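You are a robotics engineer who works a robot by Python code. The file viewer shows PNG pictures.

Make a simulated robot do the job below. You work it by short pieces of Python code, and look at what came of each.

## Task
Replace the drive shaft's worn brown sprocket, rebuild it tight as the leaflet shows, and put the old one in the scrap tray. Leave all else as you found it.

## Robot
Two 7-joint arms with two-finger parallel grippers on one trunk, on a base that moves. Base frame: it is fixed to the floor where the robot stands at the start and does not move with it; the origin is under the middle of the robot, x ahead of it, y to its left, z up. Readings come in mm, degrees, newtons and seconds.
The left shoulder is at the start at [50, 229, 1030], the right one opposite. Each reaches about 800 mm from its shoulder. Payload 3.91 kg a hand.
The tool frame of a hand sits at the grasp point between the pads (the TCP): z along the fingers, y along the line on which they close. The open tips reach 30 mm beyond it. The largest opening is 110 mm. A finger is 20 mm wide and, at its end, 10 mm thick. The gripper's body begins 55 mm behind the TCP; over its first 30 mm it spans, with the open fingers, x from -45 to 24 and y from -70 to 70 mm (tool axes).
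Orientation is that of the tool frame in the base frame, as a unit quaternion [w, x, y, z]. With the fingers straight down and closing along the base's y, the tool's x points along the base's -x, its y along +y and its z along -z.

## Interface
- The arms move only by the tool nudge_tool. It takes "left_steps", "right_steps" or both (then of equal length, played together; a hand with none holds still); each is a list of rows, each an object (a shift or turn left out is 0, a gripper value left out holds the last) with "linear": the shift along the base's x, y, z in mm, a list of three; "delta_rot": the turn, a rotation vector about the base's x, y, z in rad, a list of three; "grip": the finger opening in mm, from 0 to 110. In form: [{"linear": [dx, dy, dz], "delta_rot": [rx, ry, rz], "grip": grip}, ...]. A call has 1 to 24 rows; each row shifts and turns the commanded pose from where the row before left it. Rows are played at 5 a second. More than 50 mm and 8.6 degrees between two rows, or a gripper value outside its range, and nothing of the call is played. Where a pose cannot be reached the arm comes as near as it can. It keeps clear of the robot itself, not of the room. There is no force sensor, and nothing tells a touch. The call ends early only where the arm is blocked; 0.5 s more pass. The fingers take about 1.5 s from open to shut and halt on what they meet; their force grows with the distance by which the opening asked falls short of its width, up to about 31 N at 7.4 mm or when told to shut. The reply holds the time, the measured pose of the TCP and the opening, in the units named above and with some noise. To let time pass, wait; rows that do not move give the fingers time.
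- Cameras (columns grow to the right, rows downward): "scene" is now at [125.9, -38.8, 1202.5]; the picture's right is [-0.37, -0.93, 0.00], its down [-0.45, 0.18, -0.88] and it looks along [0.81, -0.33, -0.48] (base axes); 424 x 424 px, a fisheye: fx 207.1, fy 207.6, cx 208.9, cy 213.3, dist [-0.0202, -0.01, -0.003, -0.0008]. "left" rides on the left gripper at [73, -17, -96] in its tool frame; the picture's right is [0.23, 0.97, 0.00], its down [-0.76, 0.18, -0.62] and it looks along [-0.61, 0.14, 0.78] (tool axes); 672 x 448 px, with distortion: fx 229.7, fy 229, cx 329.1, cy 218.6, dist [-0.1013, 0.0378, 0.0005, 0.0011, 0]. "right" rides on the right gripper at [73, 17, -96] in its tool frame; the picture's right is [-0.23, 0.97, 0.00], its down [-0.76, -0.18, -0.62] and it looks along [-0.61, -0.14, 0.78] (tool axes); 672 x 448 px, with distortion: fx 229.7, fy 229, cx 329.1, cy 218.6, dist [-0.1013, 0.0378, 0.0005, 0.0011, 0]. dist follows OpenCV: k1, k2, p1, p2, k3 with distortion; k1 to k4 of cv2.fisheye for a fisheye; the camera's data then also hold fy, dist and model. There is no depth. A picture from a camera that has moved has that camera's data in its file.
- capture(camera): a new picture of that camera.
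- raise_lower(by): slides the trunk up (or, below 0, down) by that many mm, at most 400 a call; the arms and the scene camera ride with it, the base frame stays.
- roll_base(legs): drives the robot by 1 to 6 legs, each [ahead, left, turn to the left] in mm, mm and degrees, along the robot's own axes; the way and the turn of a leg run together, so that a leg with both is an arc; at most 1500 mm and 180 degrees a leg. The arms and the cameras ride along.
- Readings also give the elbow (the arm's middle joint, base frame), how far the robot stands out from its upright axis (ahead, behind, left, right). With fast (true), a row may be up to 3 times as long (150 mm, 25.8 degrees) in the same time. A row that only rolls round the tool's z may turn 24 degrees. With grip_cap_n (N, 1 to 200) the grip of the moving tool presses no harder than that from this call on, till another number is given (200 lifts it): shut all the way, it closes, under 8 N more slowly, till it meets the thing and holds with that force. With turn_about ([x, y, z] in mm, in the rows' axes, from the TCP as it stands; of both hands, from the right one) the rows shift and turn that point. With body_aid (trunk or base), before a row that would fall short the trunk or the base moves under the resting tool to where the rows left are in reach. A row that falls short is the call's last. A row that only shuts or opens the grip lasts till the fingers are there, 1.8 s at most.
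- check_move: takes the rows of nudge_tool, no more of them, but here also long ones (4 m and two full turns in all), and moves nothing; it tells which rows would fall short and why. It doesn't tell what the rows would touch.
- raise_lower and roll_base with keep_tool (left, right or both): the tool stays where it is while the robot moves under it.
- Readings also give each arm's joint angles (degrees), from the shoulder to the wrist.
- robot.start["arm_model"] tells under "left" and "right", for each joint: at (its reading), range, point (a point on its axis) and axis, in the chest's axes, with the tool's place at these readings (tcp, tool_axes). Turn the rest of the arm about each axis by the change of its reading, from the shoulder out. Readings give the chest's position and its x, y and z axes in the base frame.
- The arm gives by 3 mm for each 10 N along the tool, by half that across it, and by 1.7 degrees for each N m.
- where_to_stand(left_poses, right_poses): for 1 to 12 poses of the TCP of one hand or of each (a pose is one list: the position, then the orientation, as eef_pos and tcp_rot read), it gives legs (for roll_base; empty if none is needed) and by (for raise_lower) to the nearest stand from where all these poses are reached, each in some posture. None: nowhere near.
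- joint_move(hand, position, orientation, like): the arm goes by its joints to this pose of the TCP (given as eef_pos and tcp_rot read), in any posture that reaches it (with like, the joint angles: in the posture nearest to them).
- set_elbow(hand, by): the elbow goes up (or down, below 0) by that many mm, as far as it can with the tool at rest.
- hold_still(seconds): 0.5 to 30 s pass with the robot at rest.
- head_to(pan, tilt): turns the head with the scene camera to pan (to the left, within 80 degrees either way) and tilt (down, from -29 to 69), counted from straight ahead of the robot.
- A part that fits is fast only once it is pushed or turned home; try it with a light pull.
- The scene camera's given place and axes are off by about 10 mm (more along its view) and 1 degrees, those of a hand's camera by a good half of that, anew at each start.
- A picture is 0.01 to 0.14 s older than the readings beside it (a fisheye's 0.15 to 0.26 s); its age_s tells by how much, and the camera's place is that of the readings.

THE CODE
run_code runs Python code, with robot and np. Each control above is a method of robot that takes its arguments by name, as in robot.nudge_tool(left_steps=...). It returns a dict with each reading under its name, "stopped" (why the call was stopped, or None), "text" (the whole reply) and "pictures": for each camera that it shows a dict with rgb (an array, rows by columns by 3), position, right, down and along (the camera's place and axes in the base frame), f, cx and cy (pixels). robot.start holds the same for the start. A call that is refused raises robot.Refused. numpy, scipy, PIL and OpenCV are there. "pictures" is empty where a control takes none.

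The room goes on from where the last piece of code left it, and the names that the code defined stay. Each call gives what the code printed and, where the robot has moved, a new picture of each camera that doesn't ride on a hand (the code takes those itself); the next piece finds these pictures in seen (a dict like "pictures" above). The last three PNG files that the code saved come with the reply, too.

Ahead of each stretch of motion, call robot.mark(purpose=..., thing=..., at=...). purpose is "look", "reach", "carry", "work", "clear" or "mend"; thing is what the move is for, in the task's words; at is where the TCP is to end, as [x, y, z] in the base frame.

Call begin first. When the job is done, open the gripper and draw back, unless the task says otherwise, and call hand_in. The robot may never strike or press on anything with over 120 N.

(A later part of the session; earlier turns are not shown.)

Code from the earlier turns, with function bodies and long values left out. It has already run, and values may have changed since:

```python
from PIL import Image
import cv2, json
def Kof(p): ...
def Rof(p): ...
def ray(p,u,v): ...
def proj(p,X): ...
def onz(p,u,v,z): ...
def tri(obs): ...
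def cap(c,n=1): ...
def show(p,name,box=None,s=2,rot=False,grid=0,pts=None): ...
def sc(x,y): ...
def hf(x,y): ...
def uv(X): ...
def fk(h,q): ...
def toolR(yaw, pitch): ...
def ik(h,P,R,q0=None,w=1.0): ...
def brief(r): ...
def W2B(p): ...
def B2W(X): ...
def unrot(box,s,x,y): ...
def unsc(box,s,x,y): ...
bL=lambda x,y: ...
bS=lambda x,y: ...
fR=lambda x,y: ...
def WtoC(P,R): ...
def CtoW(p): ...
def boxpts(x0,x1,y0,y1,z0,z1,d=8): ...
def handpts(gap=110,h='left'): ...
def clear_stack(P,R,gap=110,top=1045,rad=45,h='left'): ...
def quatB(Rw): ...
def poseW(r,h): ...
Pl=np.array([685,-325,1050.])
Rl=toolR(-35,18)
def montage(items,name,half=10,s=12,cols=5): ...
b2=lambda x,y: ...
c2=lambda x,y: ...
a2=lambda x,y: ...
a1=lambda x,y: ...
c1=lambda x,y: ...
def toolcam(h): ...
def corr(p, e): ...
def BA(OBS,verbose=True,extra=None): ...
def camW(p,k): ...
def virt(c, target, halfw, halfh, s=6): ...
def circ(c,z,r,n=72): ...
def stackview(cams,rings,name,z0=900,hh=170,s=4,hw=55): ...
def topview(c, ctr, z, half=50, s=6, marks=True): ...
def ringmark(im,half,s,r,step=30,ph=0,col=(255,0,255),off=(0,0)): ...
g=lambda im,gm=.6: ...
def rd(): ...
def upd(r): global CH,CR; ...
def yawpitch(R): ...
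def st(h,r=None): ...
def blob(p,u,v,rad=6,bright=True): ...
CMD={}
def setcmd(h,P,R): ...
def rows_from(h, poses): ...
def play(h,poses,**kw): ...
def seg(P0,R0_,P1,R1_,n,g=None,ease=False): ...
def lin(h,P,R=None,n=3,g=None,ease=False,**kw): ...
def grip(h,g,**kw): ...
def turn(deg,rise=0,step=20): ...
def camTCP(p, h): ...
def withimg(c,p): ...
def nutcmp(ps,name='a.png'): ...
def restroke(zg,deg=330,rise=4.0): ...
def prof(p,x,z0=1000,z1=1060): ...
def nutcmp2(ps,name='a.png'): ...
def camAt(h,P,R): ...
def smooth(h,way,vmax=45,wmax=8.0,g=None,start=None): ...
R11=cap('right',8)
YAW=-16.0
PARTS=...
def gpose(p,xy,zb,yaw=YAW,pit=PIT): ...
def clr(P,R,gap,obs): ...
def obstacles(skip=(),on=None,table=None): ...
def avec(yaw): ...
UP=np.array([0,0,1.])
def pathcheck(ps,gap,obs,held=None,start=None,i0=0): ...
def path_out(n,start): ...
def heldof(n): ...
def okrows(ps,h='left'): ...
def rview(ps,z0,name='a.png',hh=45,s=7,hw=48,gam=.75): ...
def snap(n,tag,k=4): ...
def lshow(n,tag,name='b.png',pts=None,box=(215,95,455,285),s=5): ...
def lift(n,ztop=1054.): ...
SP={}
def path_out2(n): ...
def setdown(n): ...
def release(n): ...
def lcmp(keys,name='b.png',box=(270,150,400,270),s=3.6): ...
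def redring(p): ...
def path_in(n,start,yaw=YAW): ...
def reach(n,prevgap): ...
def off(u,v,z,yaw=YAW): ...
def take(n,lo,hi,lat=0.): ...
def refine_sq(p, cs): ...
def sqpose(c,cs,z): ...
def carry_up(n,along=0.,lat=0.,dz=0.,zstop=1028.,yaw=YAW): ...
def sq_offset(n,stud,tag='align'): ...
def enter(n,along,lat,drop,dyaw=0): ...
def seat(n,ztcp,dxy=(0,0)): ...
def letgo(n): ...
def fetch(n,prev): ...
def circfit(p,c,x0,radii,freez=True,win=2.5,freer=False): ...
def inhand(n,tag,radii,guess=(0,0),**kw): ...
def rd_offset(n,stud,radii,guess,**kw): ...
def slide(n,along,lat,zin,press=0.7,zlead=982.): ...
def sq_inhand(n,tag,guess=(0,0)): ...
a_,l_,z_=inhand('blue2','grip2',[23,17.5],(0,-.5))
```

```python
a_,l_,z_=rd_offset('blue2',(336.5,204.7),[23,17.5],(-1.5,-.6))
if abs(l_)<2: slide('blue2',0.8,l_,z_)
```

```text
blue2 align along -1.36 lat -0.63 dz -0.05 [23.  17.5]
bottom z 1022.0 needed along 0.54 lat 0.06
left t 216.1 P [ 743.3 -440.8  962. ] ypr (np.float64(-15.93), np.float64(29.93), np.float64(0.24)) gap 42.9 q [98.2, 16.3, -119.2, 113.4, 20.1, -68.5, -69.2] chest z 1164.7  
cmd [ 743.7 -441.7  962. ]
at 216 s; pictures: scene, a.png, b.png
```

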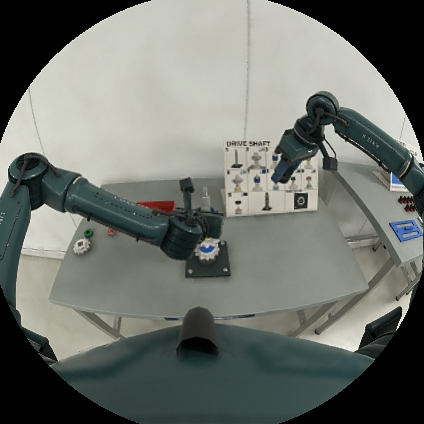

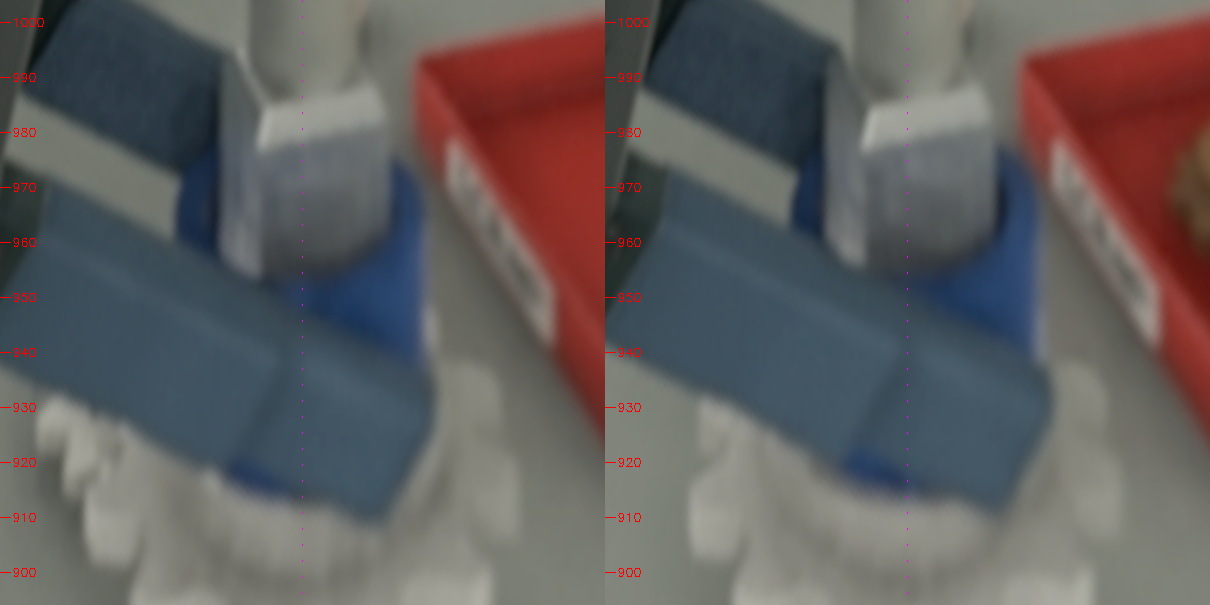

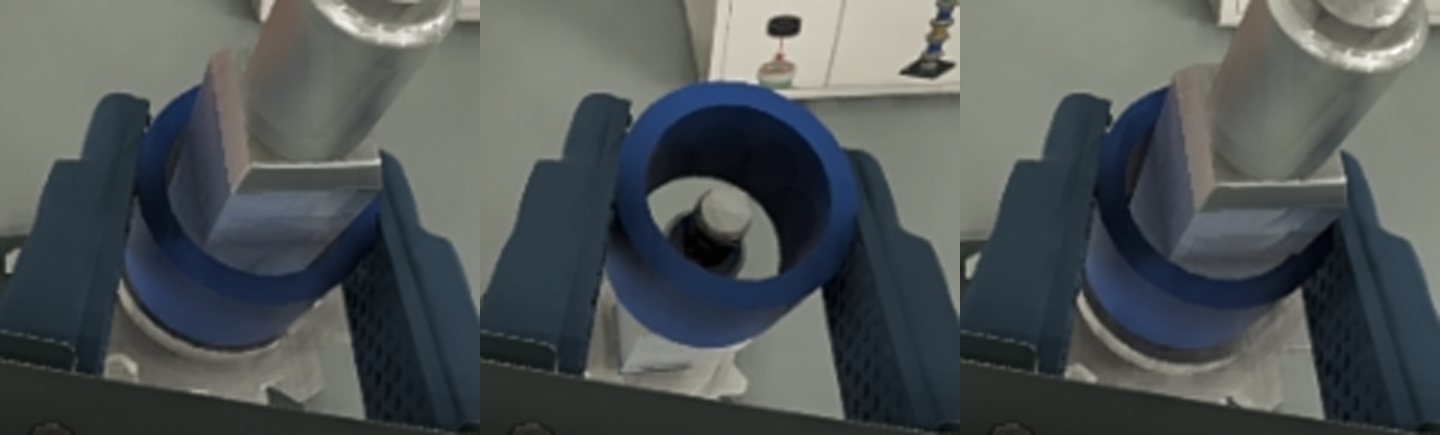

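```python
letgo('blue2');fetch('S4','blue2')
sq_inhand('S4','top');sq_inhand('S4','grip2')
```

```text
((np.float64(9.0), 'S4'), 274, 490, 17) ((np.float64(9.2), 'blue2'), 274, 490, 17)
left t 220.7 P [796.9  46.1 783.9] ypr (np.float64(11.79), np.float64(30.01), np.float64(-0.11)) gap 95.9 q [67.9, 62.5, -116.1, 79.3, -24.8, -30.3, -47.6] chest z 1166.1  
left t 221.9 P [796.9  46.  784.2] ypr (np.float64(11.79), np.float64(30.01), np.float64(-0.11)) gap 74.3 q [68.0, 62.5, -116.2, 79.4, -24.7, -30.4, -47.7] chest z 1166.1  
S4 top along 0.91 lat -0.81 dz -0.86 [25.3]
  bore along 0.87 lat -0.78 yaw -1.12 side 25.51 [-1.3 -1.5 -0.7 -1. ]
S4 grip2 along -1.41 lat -0.74 dz -0.78 [25.3]
  bore along -1.29 lat -0.68 yaw -2.0 side 25.37 [-2.  -2.1 -2.5 -1.4]
at 222 s; pictures: scene, c.png, b.png
```

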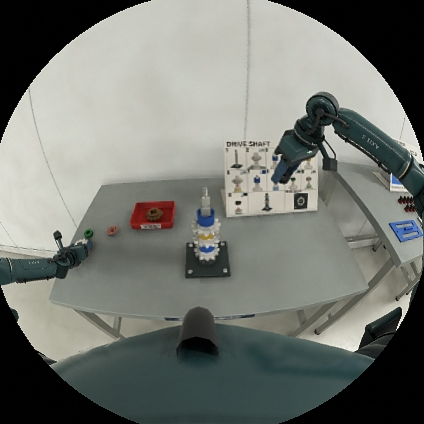

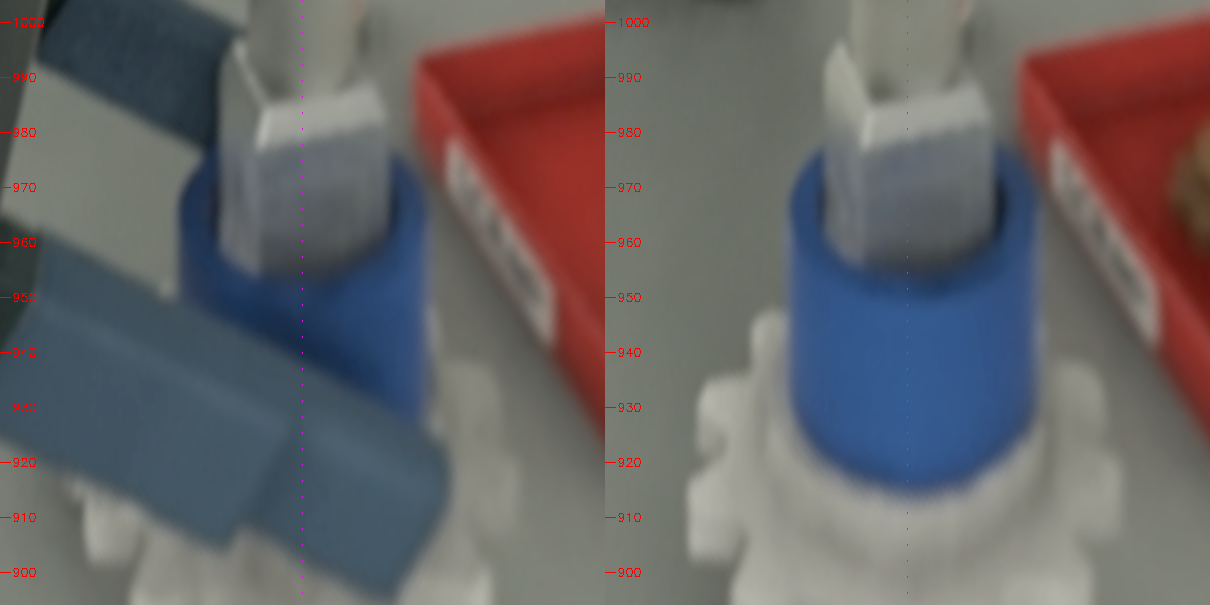

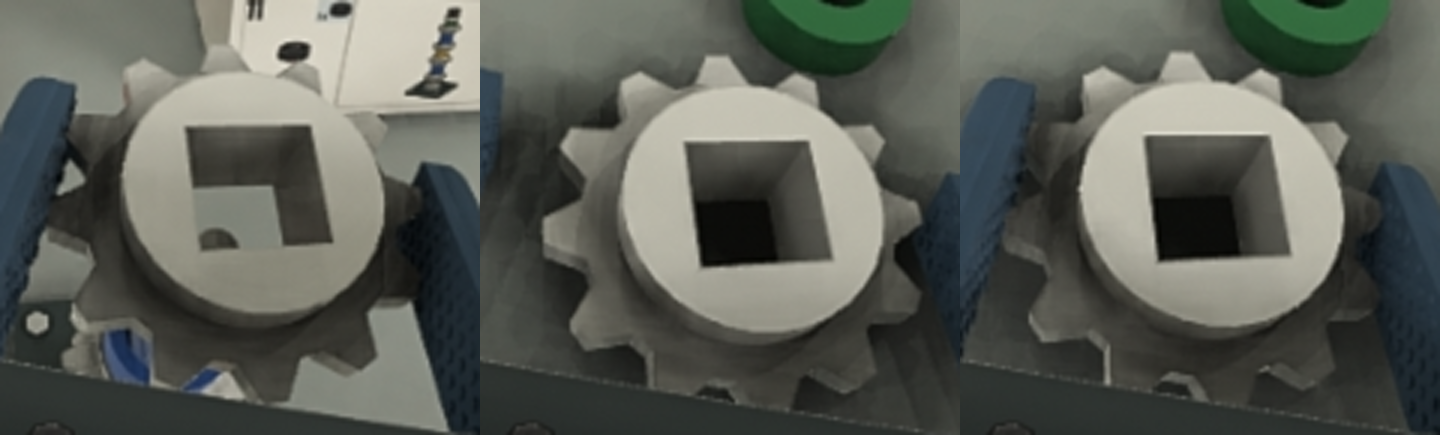

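```python
carry_up('S4',along=2.3,lat=0.4,dz=0.8,zstop=1027,yaw=YAW+0.5)
```

```text
((np.float64(24.2), 'stud'), 322, 478, 14) 19
left t 226.2 P [ 741.  -439.9 1054.2] ypr (np.float64(-15.56), np.float64(30.19), np.float64(0.07)) gap 74.3 q [107.0, 20.5, -109.2, 117.6, 34.9, -70.5, -79.3] chest z 1160.8  
[ 577.075 -107.873 1242.5  ]
at 226 s; pictures: scene, a.png, b.png
```

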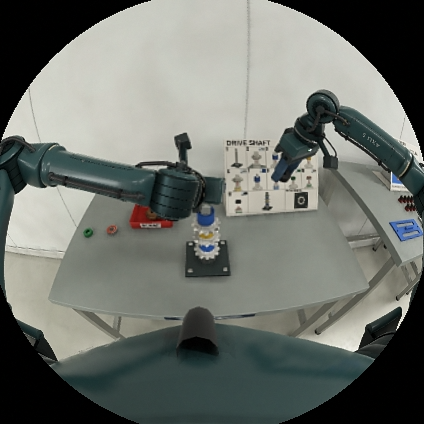

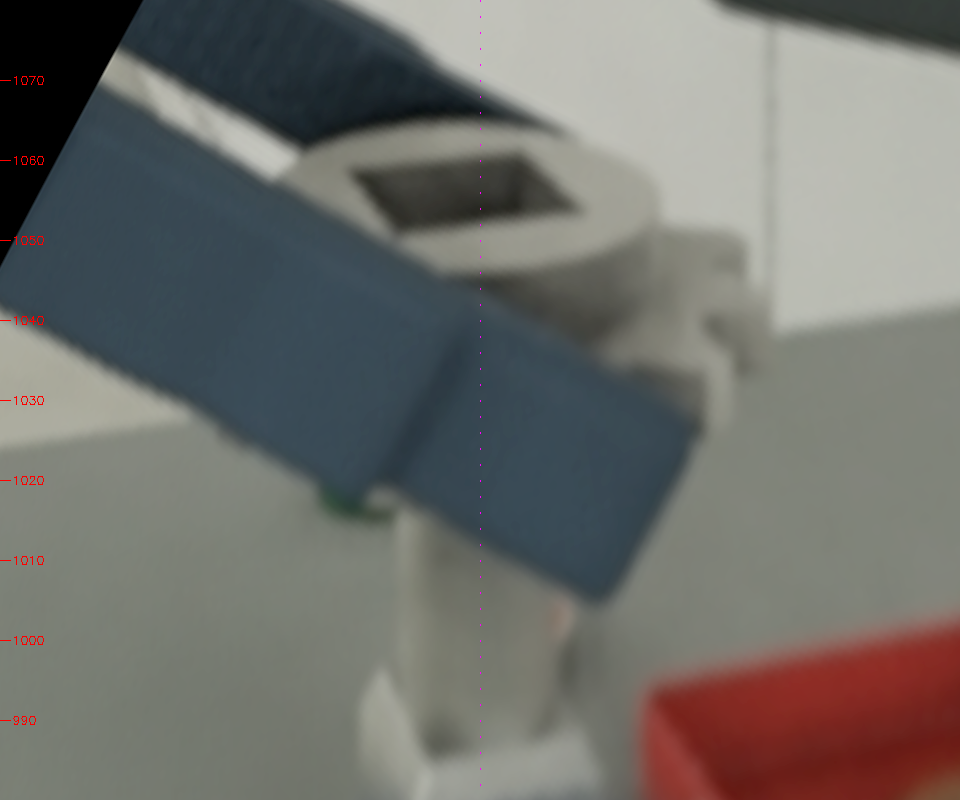

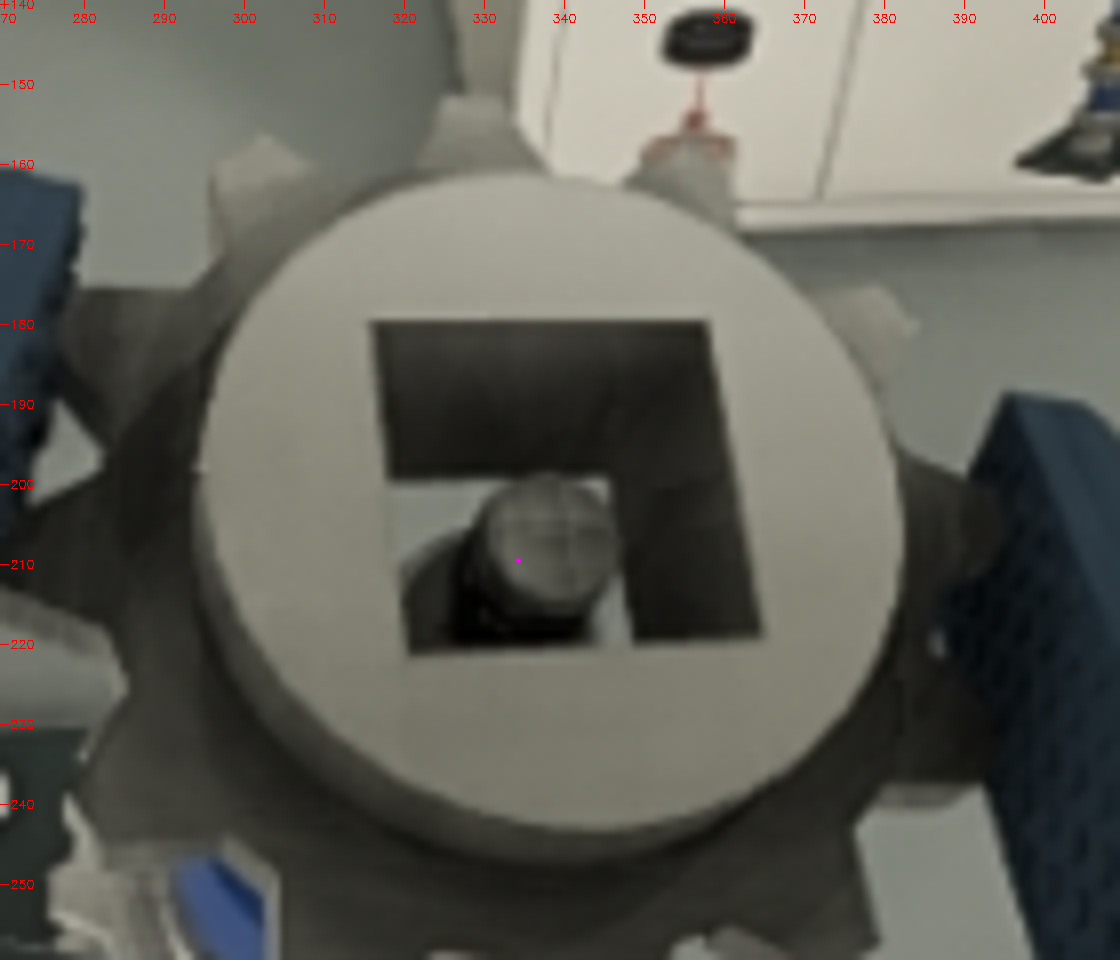

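```python
a_,l_,z_=rd_offset('S4',(338.0,206.7),[25.3],(-1.4,-.8))
if abs(l_)<2.5: slide('S4',1.4,l_,z_,press=1.0)
```

```text
S4 align along -1.24 lat -0.75 dz -0.86 [25.3]
bottom z 1026.9 needed along 1.36 lat -1.59
left t 228.2 P [ 742.3 -440.6  992.9] ypr (np.float64(-15.44), np.float64(30.2), np.float64(-0.13)) gap 74.3 q [100.6, 18.1, -114.4, 115.5, 25.6, -70.3, -74.0] chest z 1159.5  
cmd [ 743.7 -443.6  993.1]
at 228 s; pictures: scene, a.png, b.png
```

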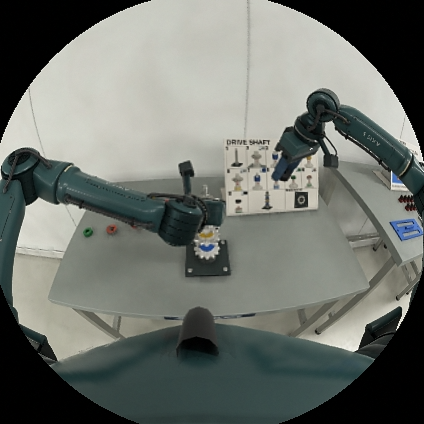

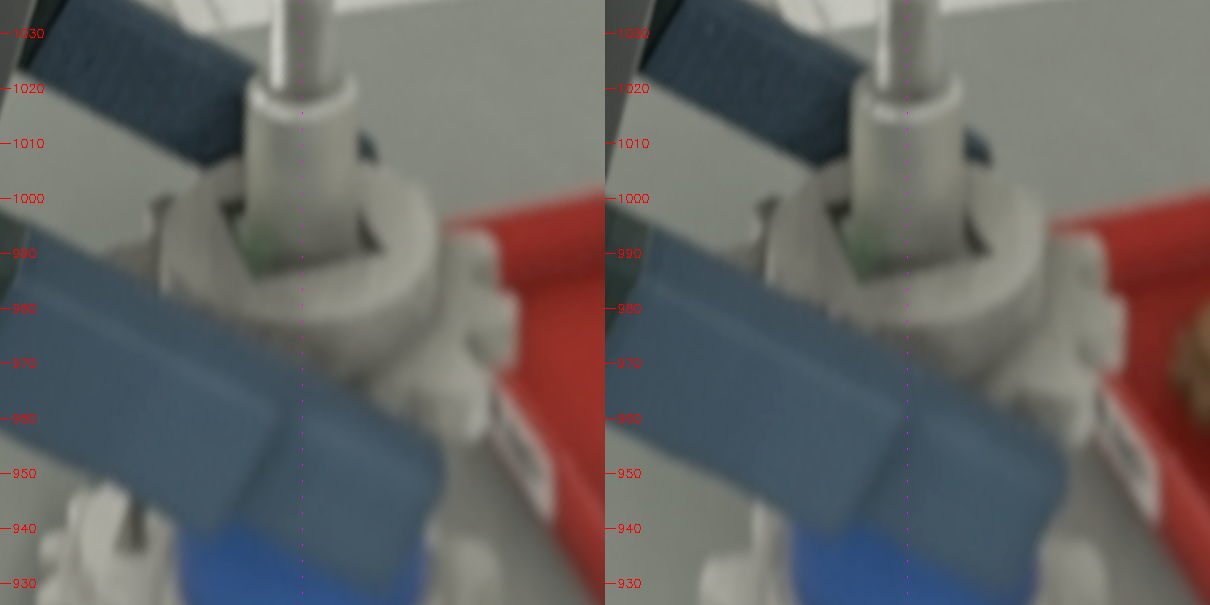

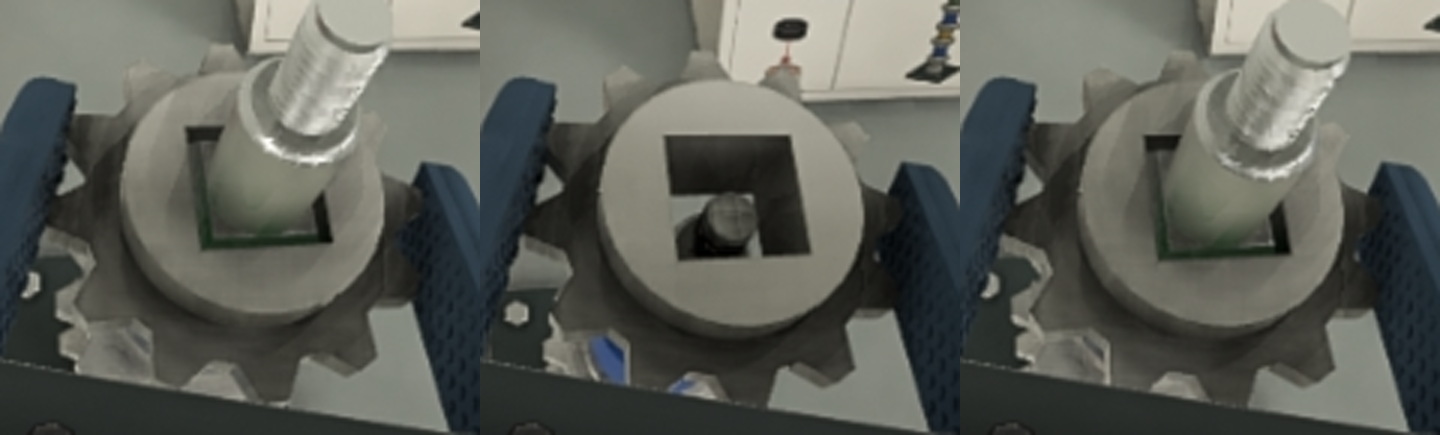

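```python
for k in ['green','bearing']: SP[k]=(SP[k][0]-1.0*avec(PARTS[k]['ty']),SP[k][1])
letgo('S4');fetch('green','S4')
a_,l_,z_=inhand('green','grip2',[20.9,10.4],(0,-.5))
```

```text
((np.float64(10.5), 'green'), 266, 543, 18) ((np.float64(6.6), 'S4'), 266, 543, 18)
left t 233.1 P [871.6  42.9 783.7] ypr (np.float64(11.74), np.float64(30.13), np.float64(-0.03)) gap 62.1 q [67.6, 51.8, -111.1, 61.9, -17.0, -21.1, -53.7] chest z 1159.7  
left t 234.2 P [871.7  42.7 783.7] ypr (np.float64(11.83), np.float64(30.04), np.float64(0.05)) gap 38.1 q [67.6, 51.9, -111.1, 62.0, -16.9, -21.2, -53.8] chest z 1159.7  
green grip2 along -4.91 lat -0.49 dz 0.36 [20.9   10.399]
at 234 s; pictures: scene, c.png, b.png
```

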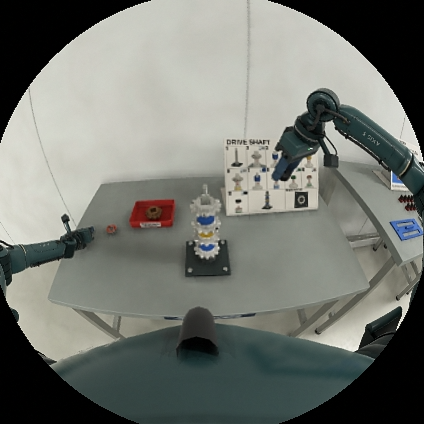

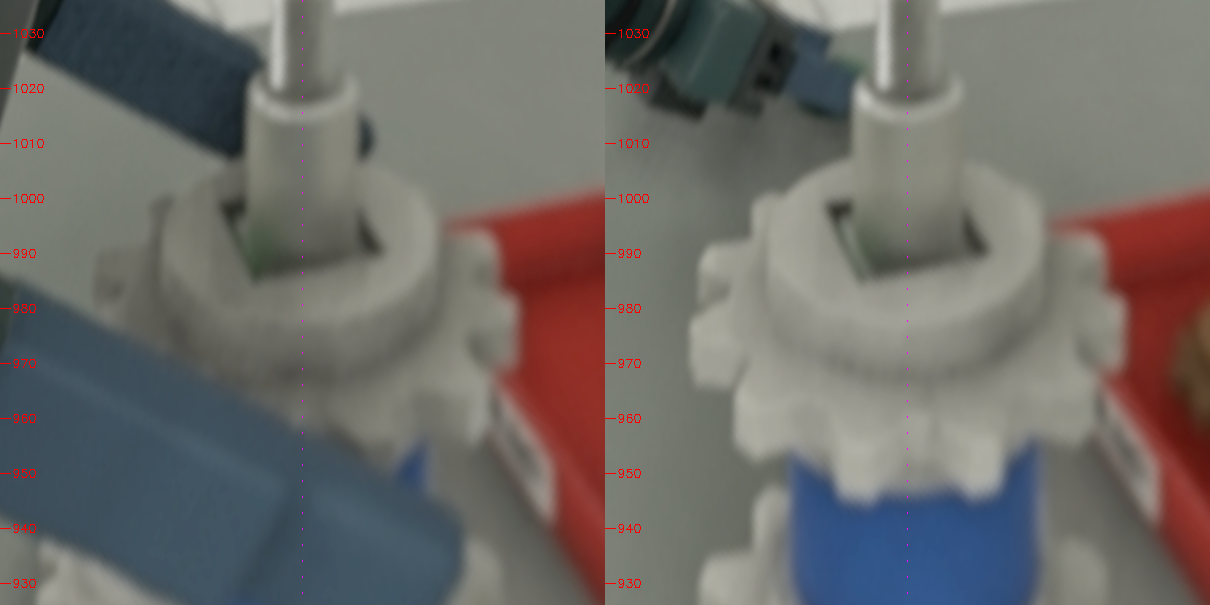

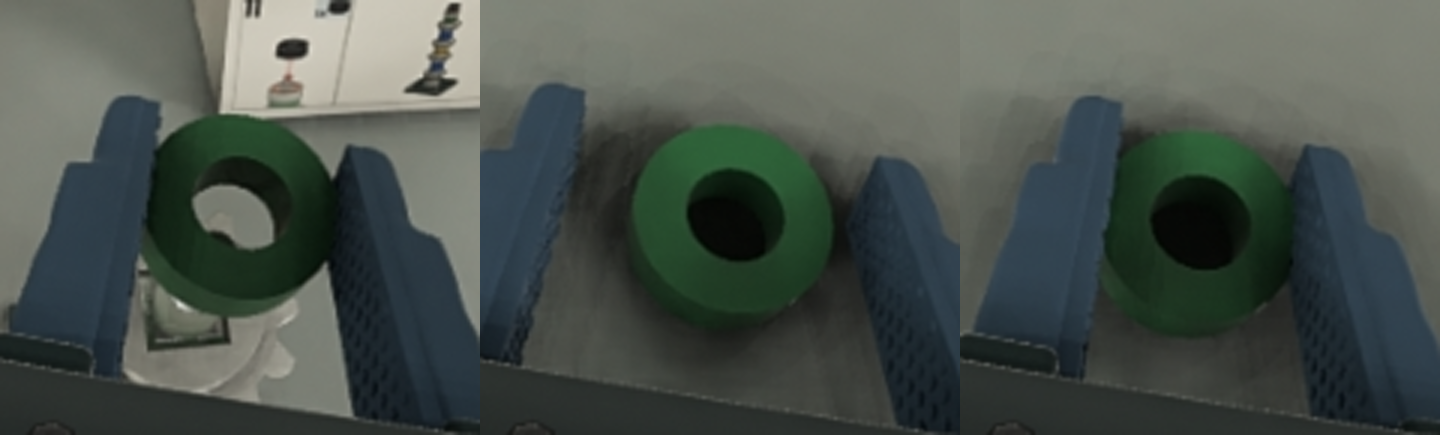

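```python
carry_up('green',along=5.9,lat=0.0,dz=-0.3,zstop=1040)
```

```text
((np.float64(59.7), 'stud'), 344, 531, 13) 18
left t 238.3 P [ 741.5 -442.  1063.2] ypr (np.float64(-15.93), np.float64(30.03), np.float64(0.24)) gap 38.1 q [109.8, 19.9, -109.8, 117.3, 37.1, -68.9, -78.9] chest z 1161.5  
[ 574.288 -109.933 1253.5  ]
at 238 s; pictures: scene, a.png, b.png
```

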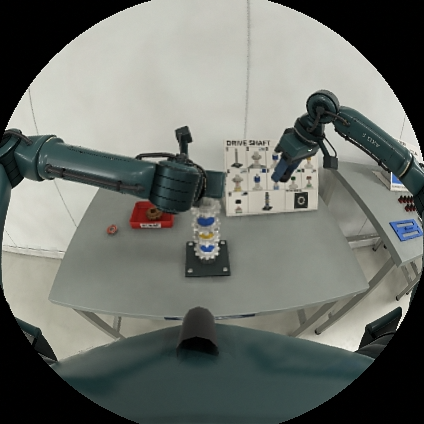

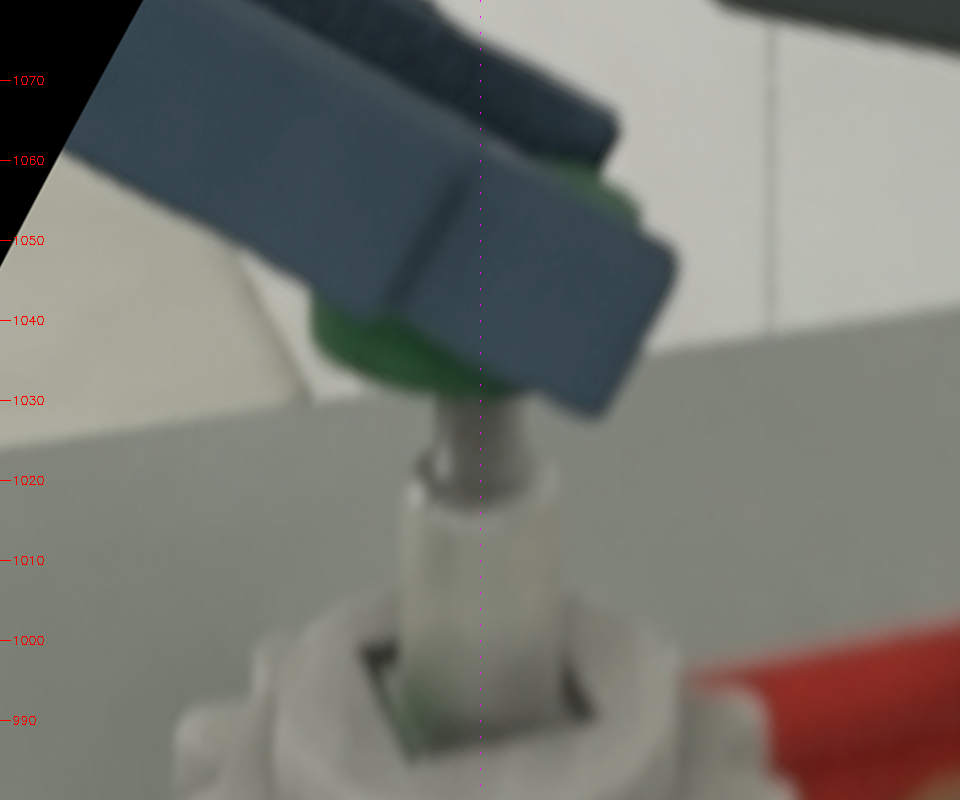

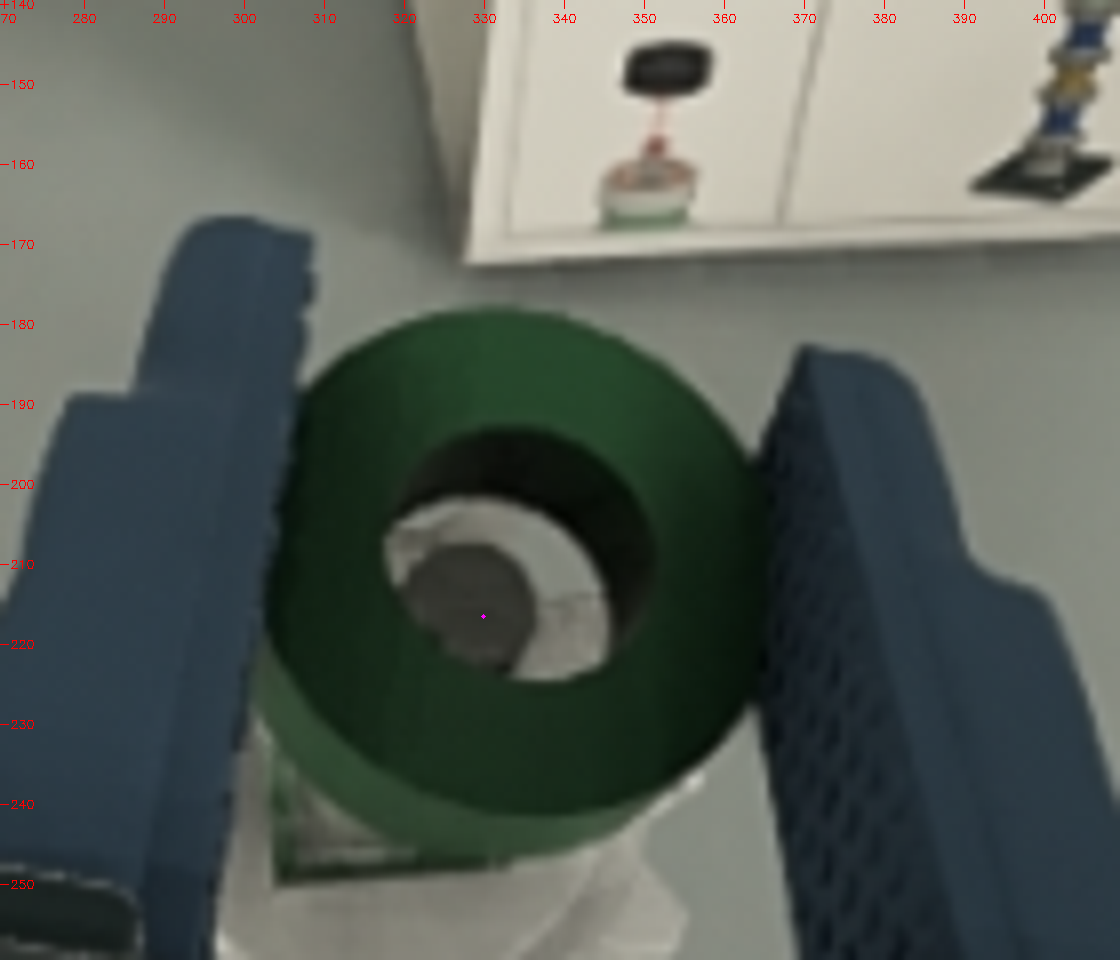

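```python
a_,l_,z_=rd_offset('green',(328.8,214.8),[20.9,10.4],(-5,-.5))
if abs(l_)<2.5: slide('green',0.6,l_,z_,press=0.3)
```

```text
green align along -4.84 lat -0.55 dz 0.26 [20.9 10.4]
bottom z 1040.0 needed along 0.0 lat 1.46
left t 239.8 P [ 742.6 -440.3 1019.1] ypr (np.float64(-16.14), np.float64(29.76), np.float64(0.37)) gap 38.1 q [104.2, 19.3, -113.3, 116.9, 28.7, -69.1, -75.1] chest z 1161.5  
cmd [ 744.3 -440.9 1019.9]
at 240 s; pictures: scene, a.png, b.png
```

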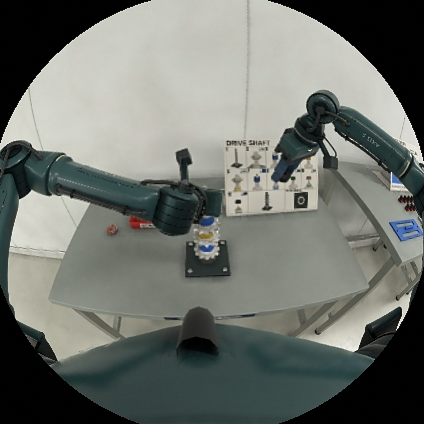

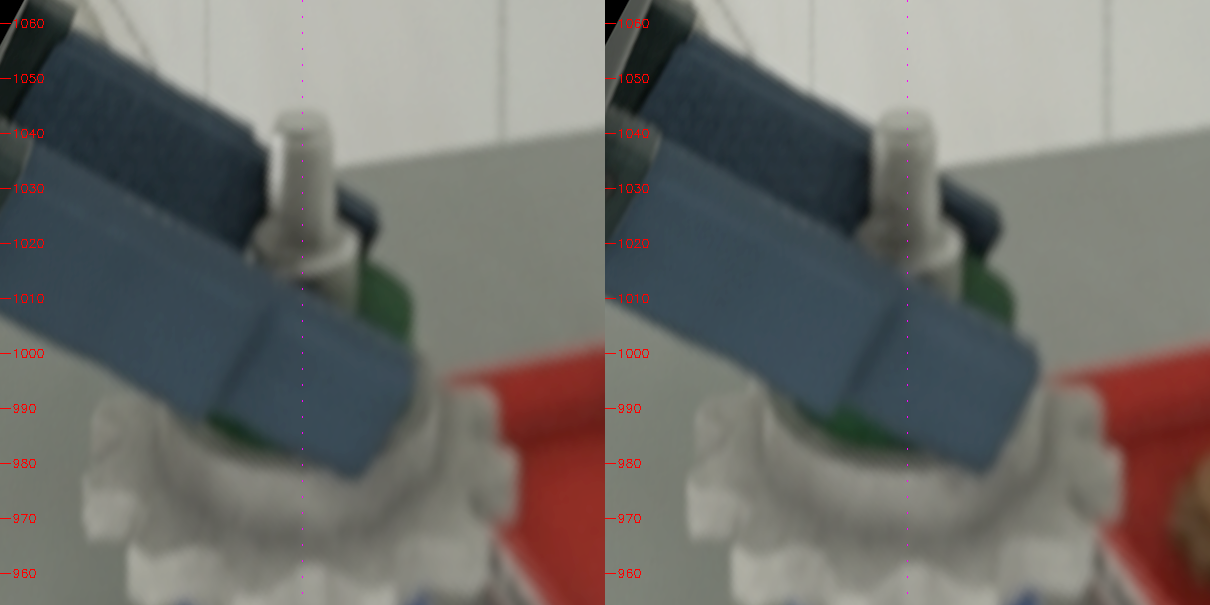

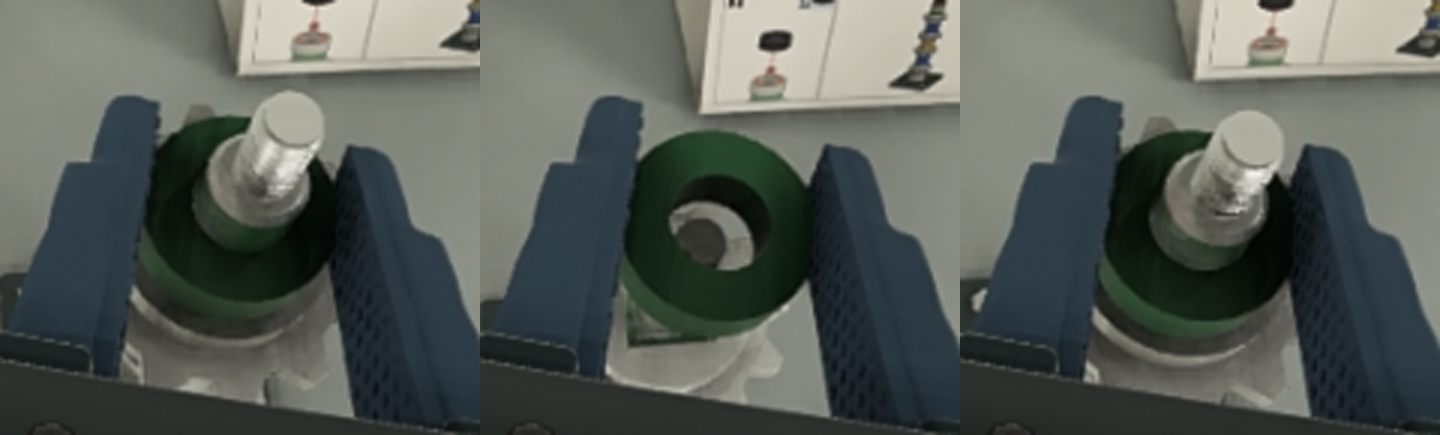

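```python
SP['bearing']=(SP['bearing'][0]-3.0*avec(PARTS['bearing']['ty'])+0.5*UP,SP['bearing'][1])
letgo('green');fetch('bearing','green')
a_,l_,z_=inhand('bearing','grip2',[20.1,13.3],(-1,-.3),win=2.5)
```

```text
((np.float64(9.7), 'bearing'), 259, 517, 16) ((np.float64(10.4), 'green'), 259, 517, 16)
left t 244.1 P [876.2 -69.2 786.6] ypr (np.float64(4.9), np.float64(30.18), np.float64(0.19)) gap 66.1 q [72.6, 45.3, -118.5, 71.5, -12.7, -30.0, -56.0] chest z 1161.6  
left t 245.2 P [876. -69. 787.] ypr (np.float64(4.72), np.float64(30.13), np.float64(-0.18)) gap 43.0 q [72.7, 45.2, -118.7, 71.6, -12.5, -30.3, -56.3] chest z 1161.6  
bearing grip2 along 1.67 lat -0.13 dz -1.04 [20.1 13.3]
at 245 s; pictures: scene, c.png, b.png
```

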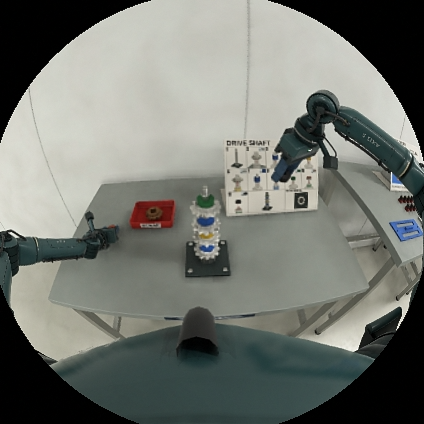

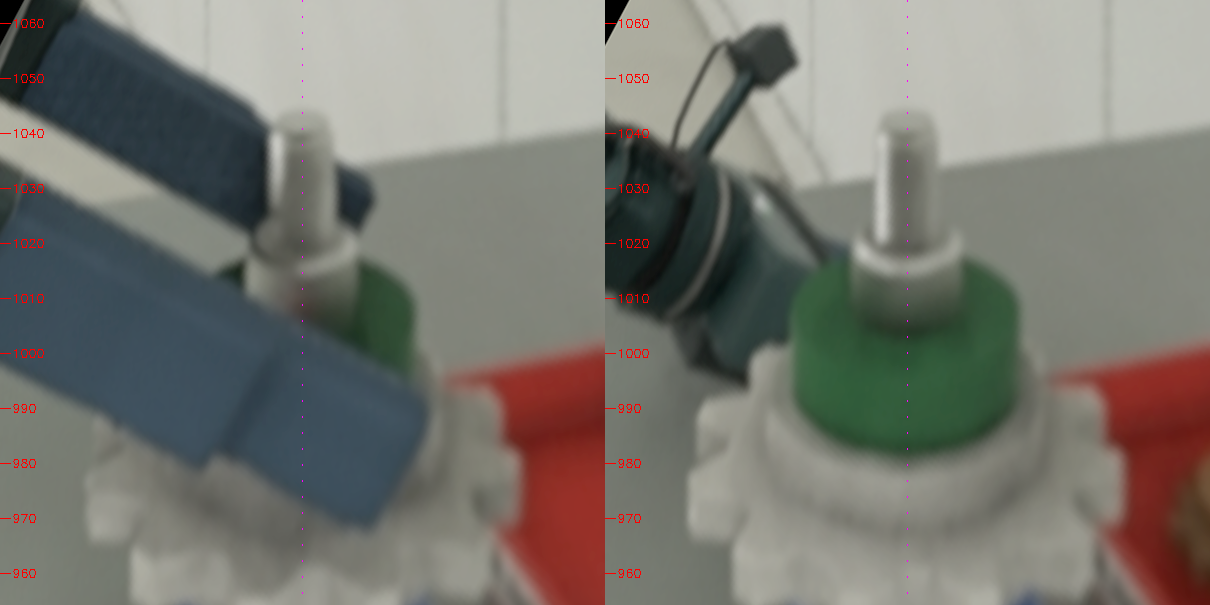

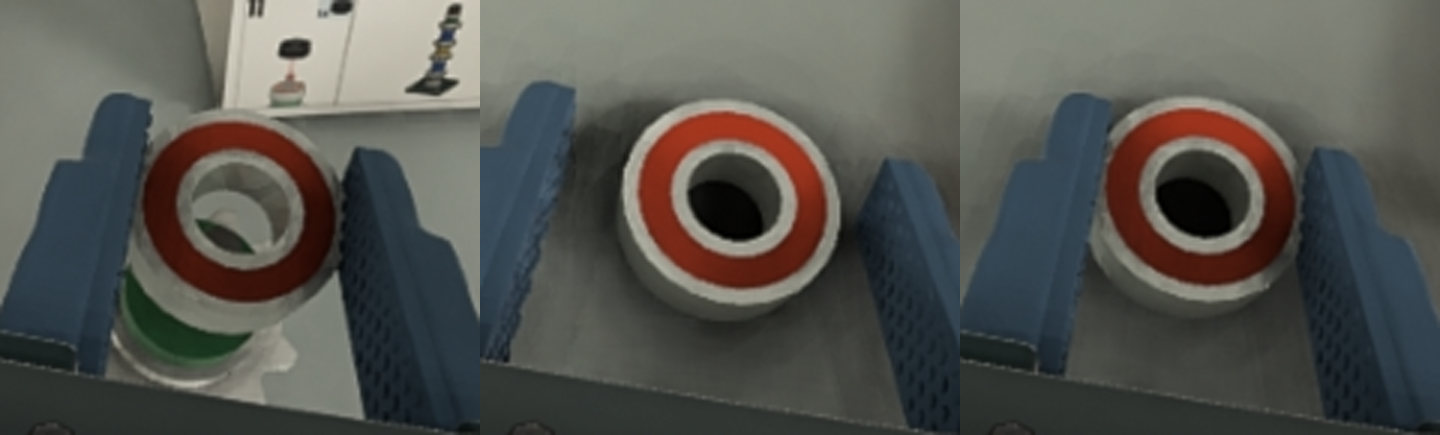

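```python
carry_up('bearing',along=-0.6,lat=0.3,dz=1.0,zstop=1040)
```

```text
((np.float64(49.8), 'tray0'), 348, 505, 11) 16
left t 248.8 P [ 735.3 -438.1 1067.5] ypr (np.float64(-16.02), np.float64(30.14), np.float64(-0.06)) gap 43.0 q [112.6, 19.8, -111.8, 118.9, 37.9, -68.3, -76.9] chest z 1160.3  
[ 570.193 -114.306 1268.   ]
at 249 s; pictures: scene, a.png, b.png
```

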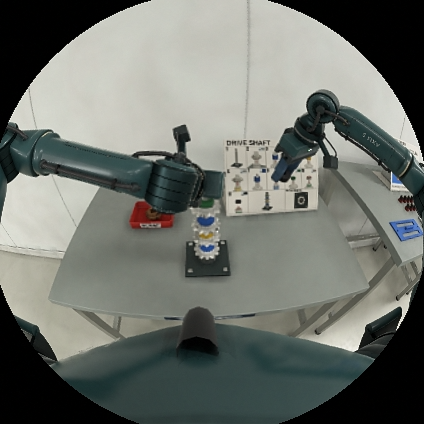

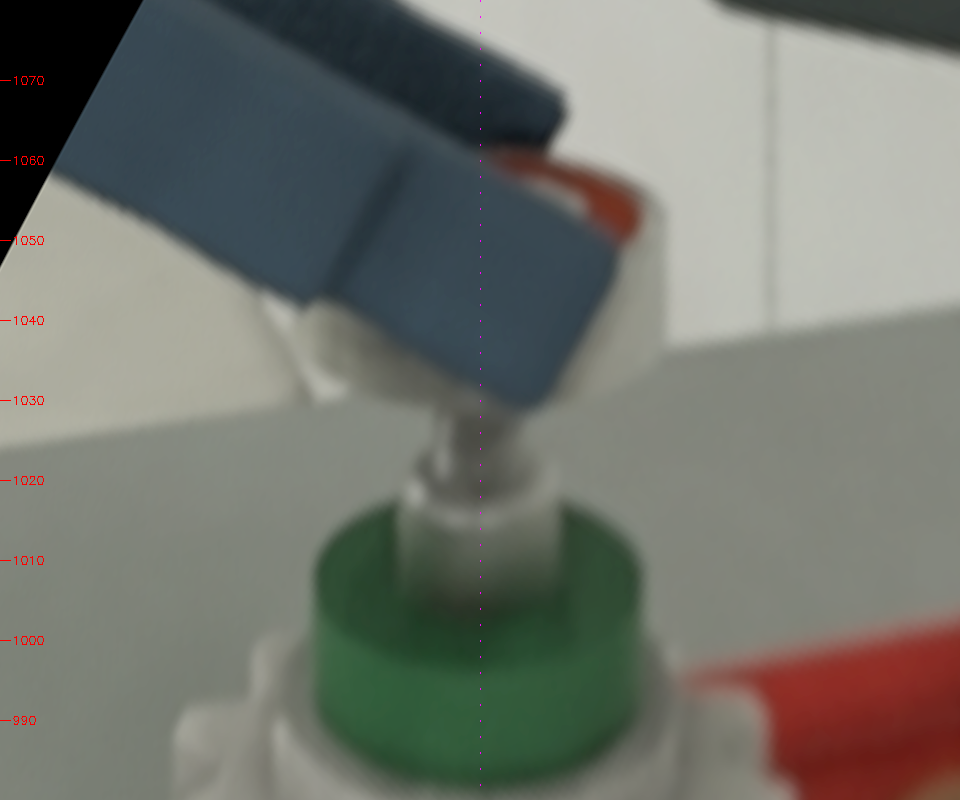

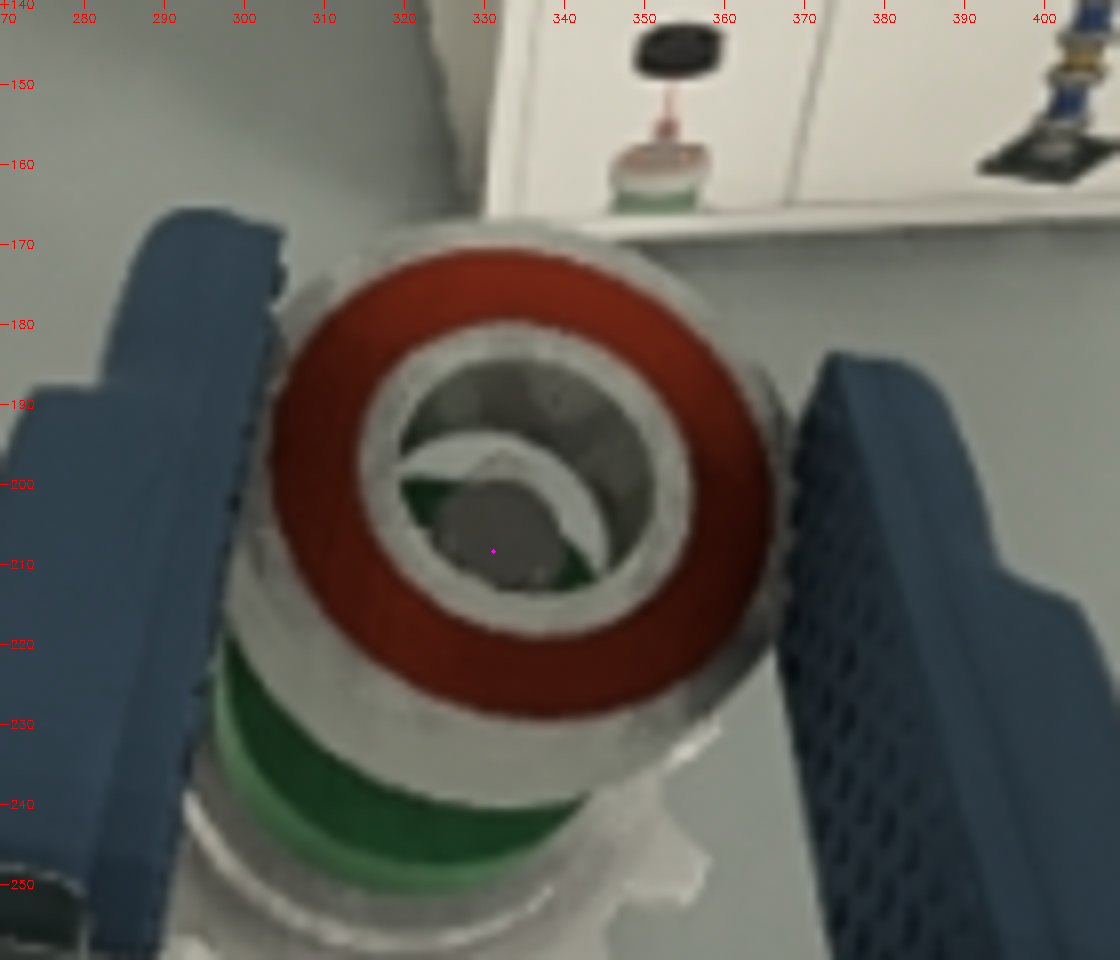

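```python
a_,l_,z_=rd_offset('bearing',(332.0,206.6),[20.1,13.3],(1.7,-.2),win=2)
if abs(l_)<2.5: slide('bearing',0.0,l_,z_,press=1.2)
```

```text
bearing align along 1.73 lat -0.12 dz -0.97 [20.1 13.3]
bottom z 1040.0 needed along 0.31 lat -0.57
left t 250.3 P [ 735.3 -439.7 1037. ] ypr (np.float64(-15.92), np.float64(29.88), np.float64(-0.02)) gap 43.0 q [108.6, 18.9, -114.2, 118.6, 32.3, -68.8, -74.1] chest z 1160.4  
cmd [ 736.9 -440.6 1034.2]
at 250 s; pictures: scene, a.png, b.png
```

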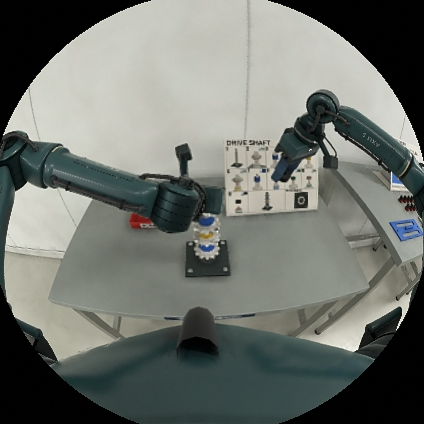

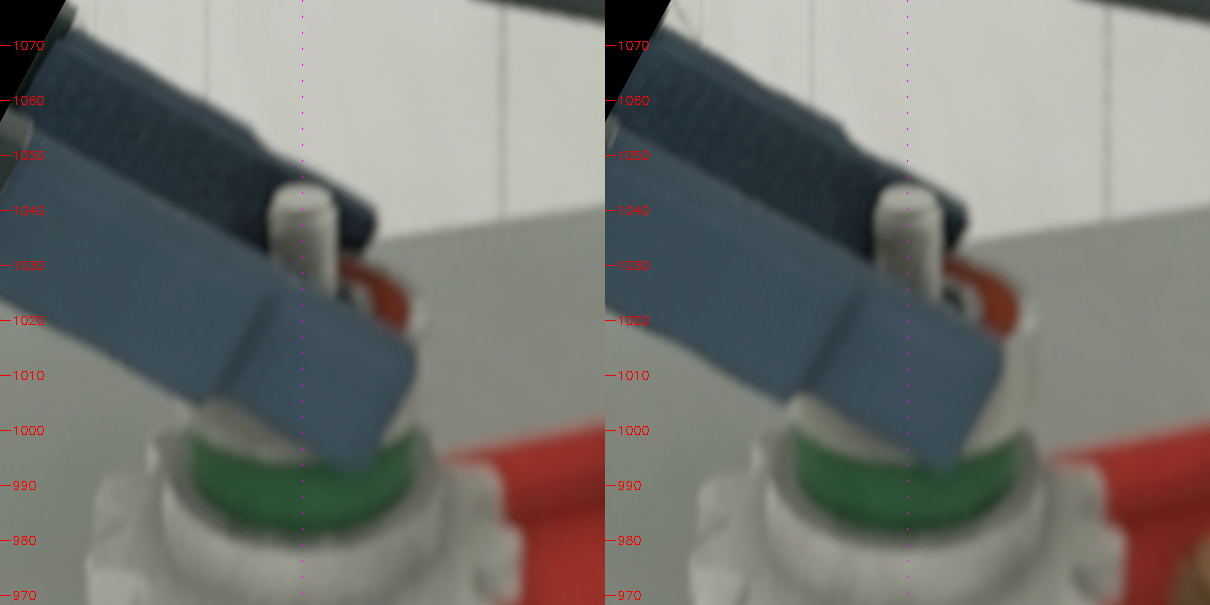

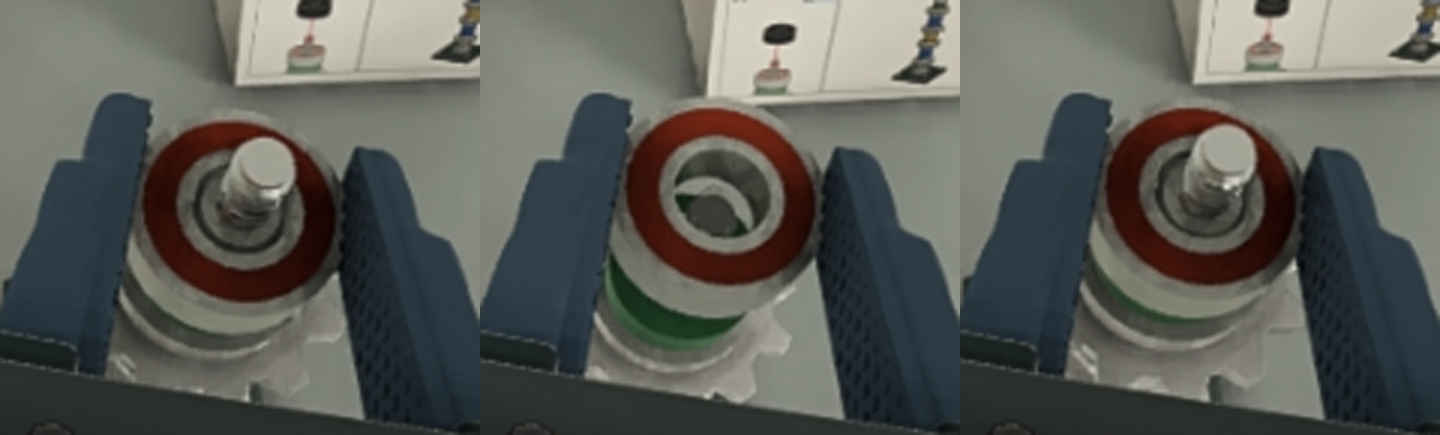

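```python
letgo('bearing')
G,R=CMD['left']
ps=smooth('left',[(G-66*avec(YAW)+16*UP+[0,8,0],R,25,30),(Pl,Rl,0)])
print(pathcheck(ps,66,obstacles(('bearing',))),pathcheck(ps,66,{'b':obstacles()['bearing']}))
if okrows(ps):
    robot.mark(purpose='clear',thing='bearing',at=W2B(Pl).tolist())
    play('left',ps);st('left');print(B2W(rd()['left_elbow']))
    L13=cap('left',8);R12=cap('right',8)
    rview([R11,R12],915,hw=55,hh=145,s=4)
    Image.fromarray(np.hstack([g(cv2.resize(p['rgb'][145:245,275:375],None,fx=6,fy=6,interpolation=cv2.INTER_CUBIC),.5) for p in (R11,R12)])).save('b.png')
    show(L13,'c.png',(280,105,440,280),6,grid=10)
```

```text
((np.float64(13.3), 'green'), 245, 324, 6) ((np.float64(9.4), 'b'), 245, 324, 6)
left t 252.6 P [ 683.2 -322.6 1050.8] ypr (np.float64(-34.93), np.float64(18.1), np.float64(-0.03)) gap 66.3 q [111.2, 57.5, -126.1, 139.4, -1.5, -42.1, -79.7] chest z 1160.0  
[ 468.327   55.384 1213.2  ]
at 253 s; pictures: scene, a.png, b.png, c.png
```

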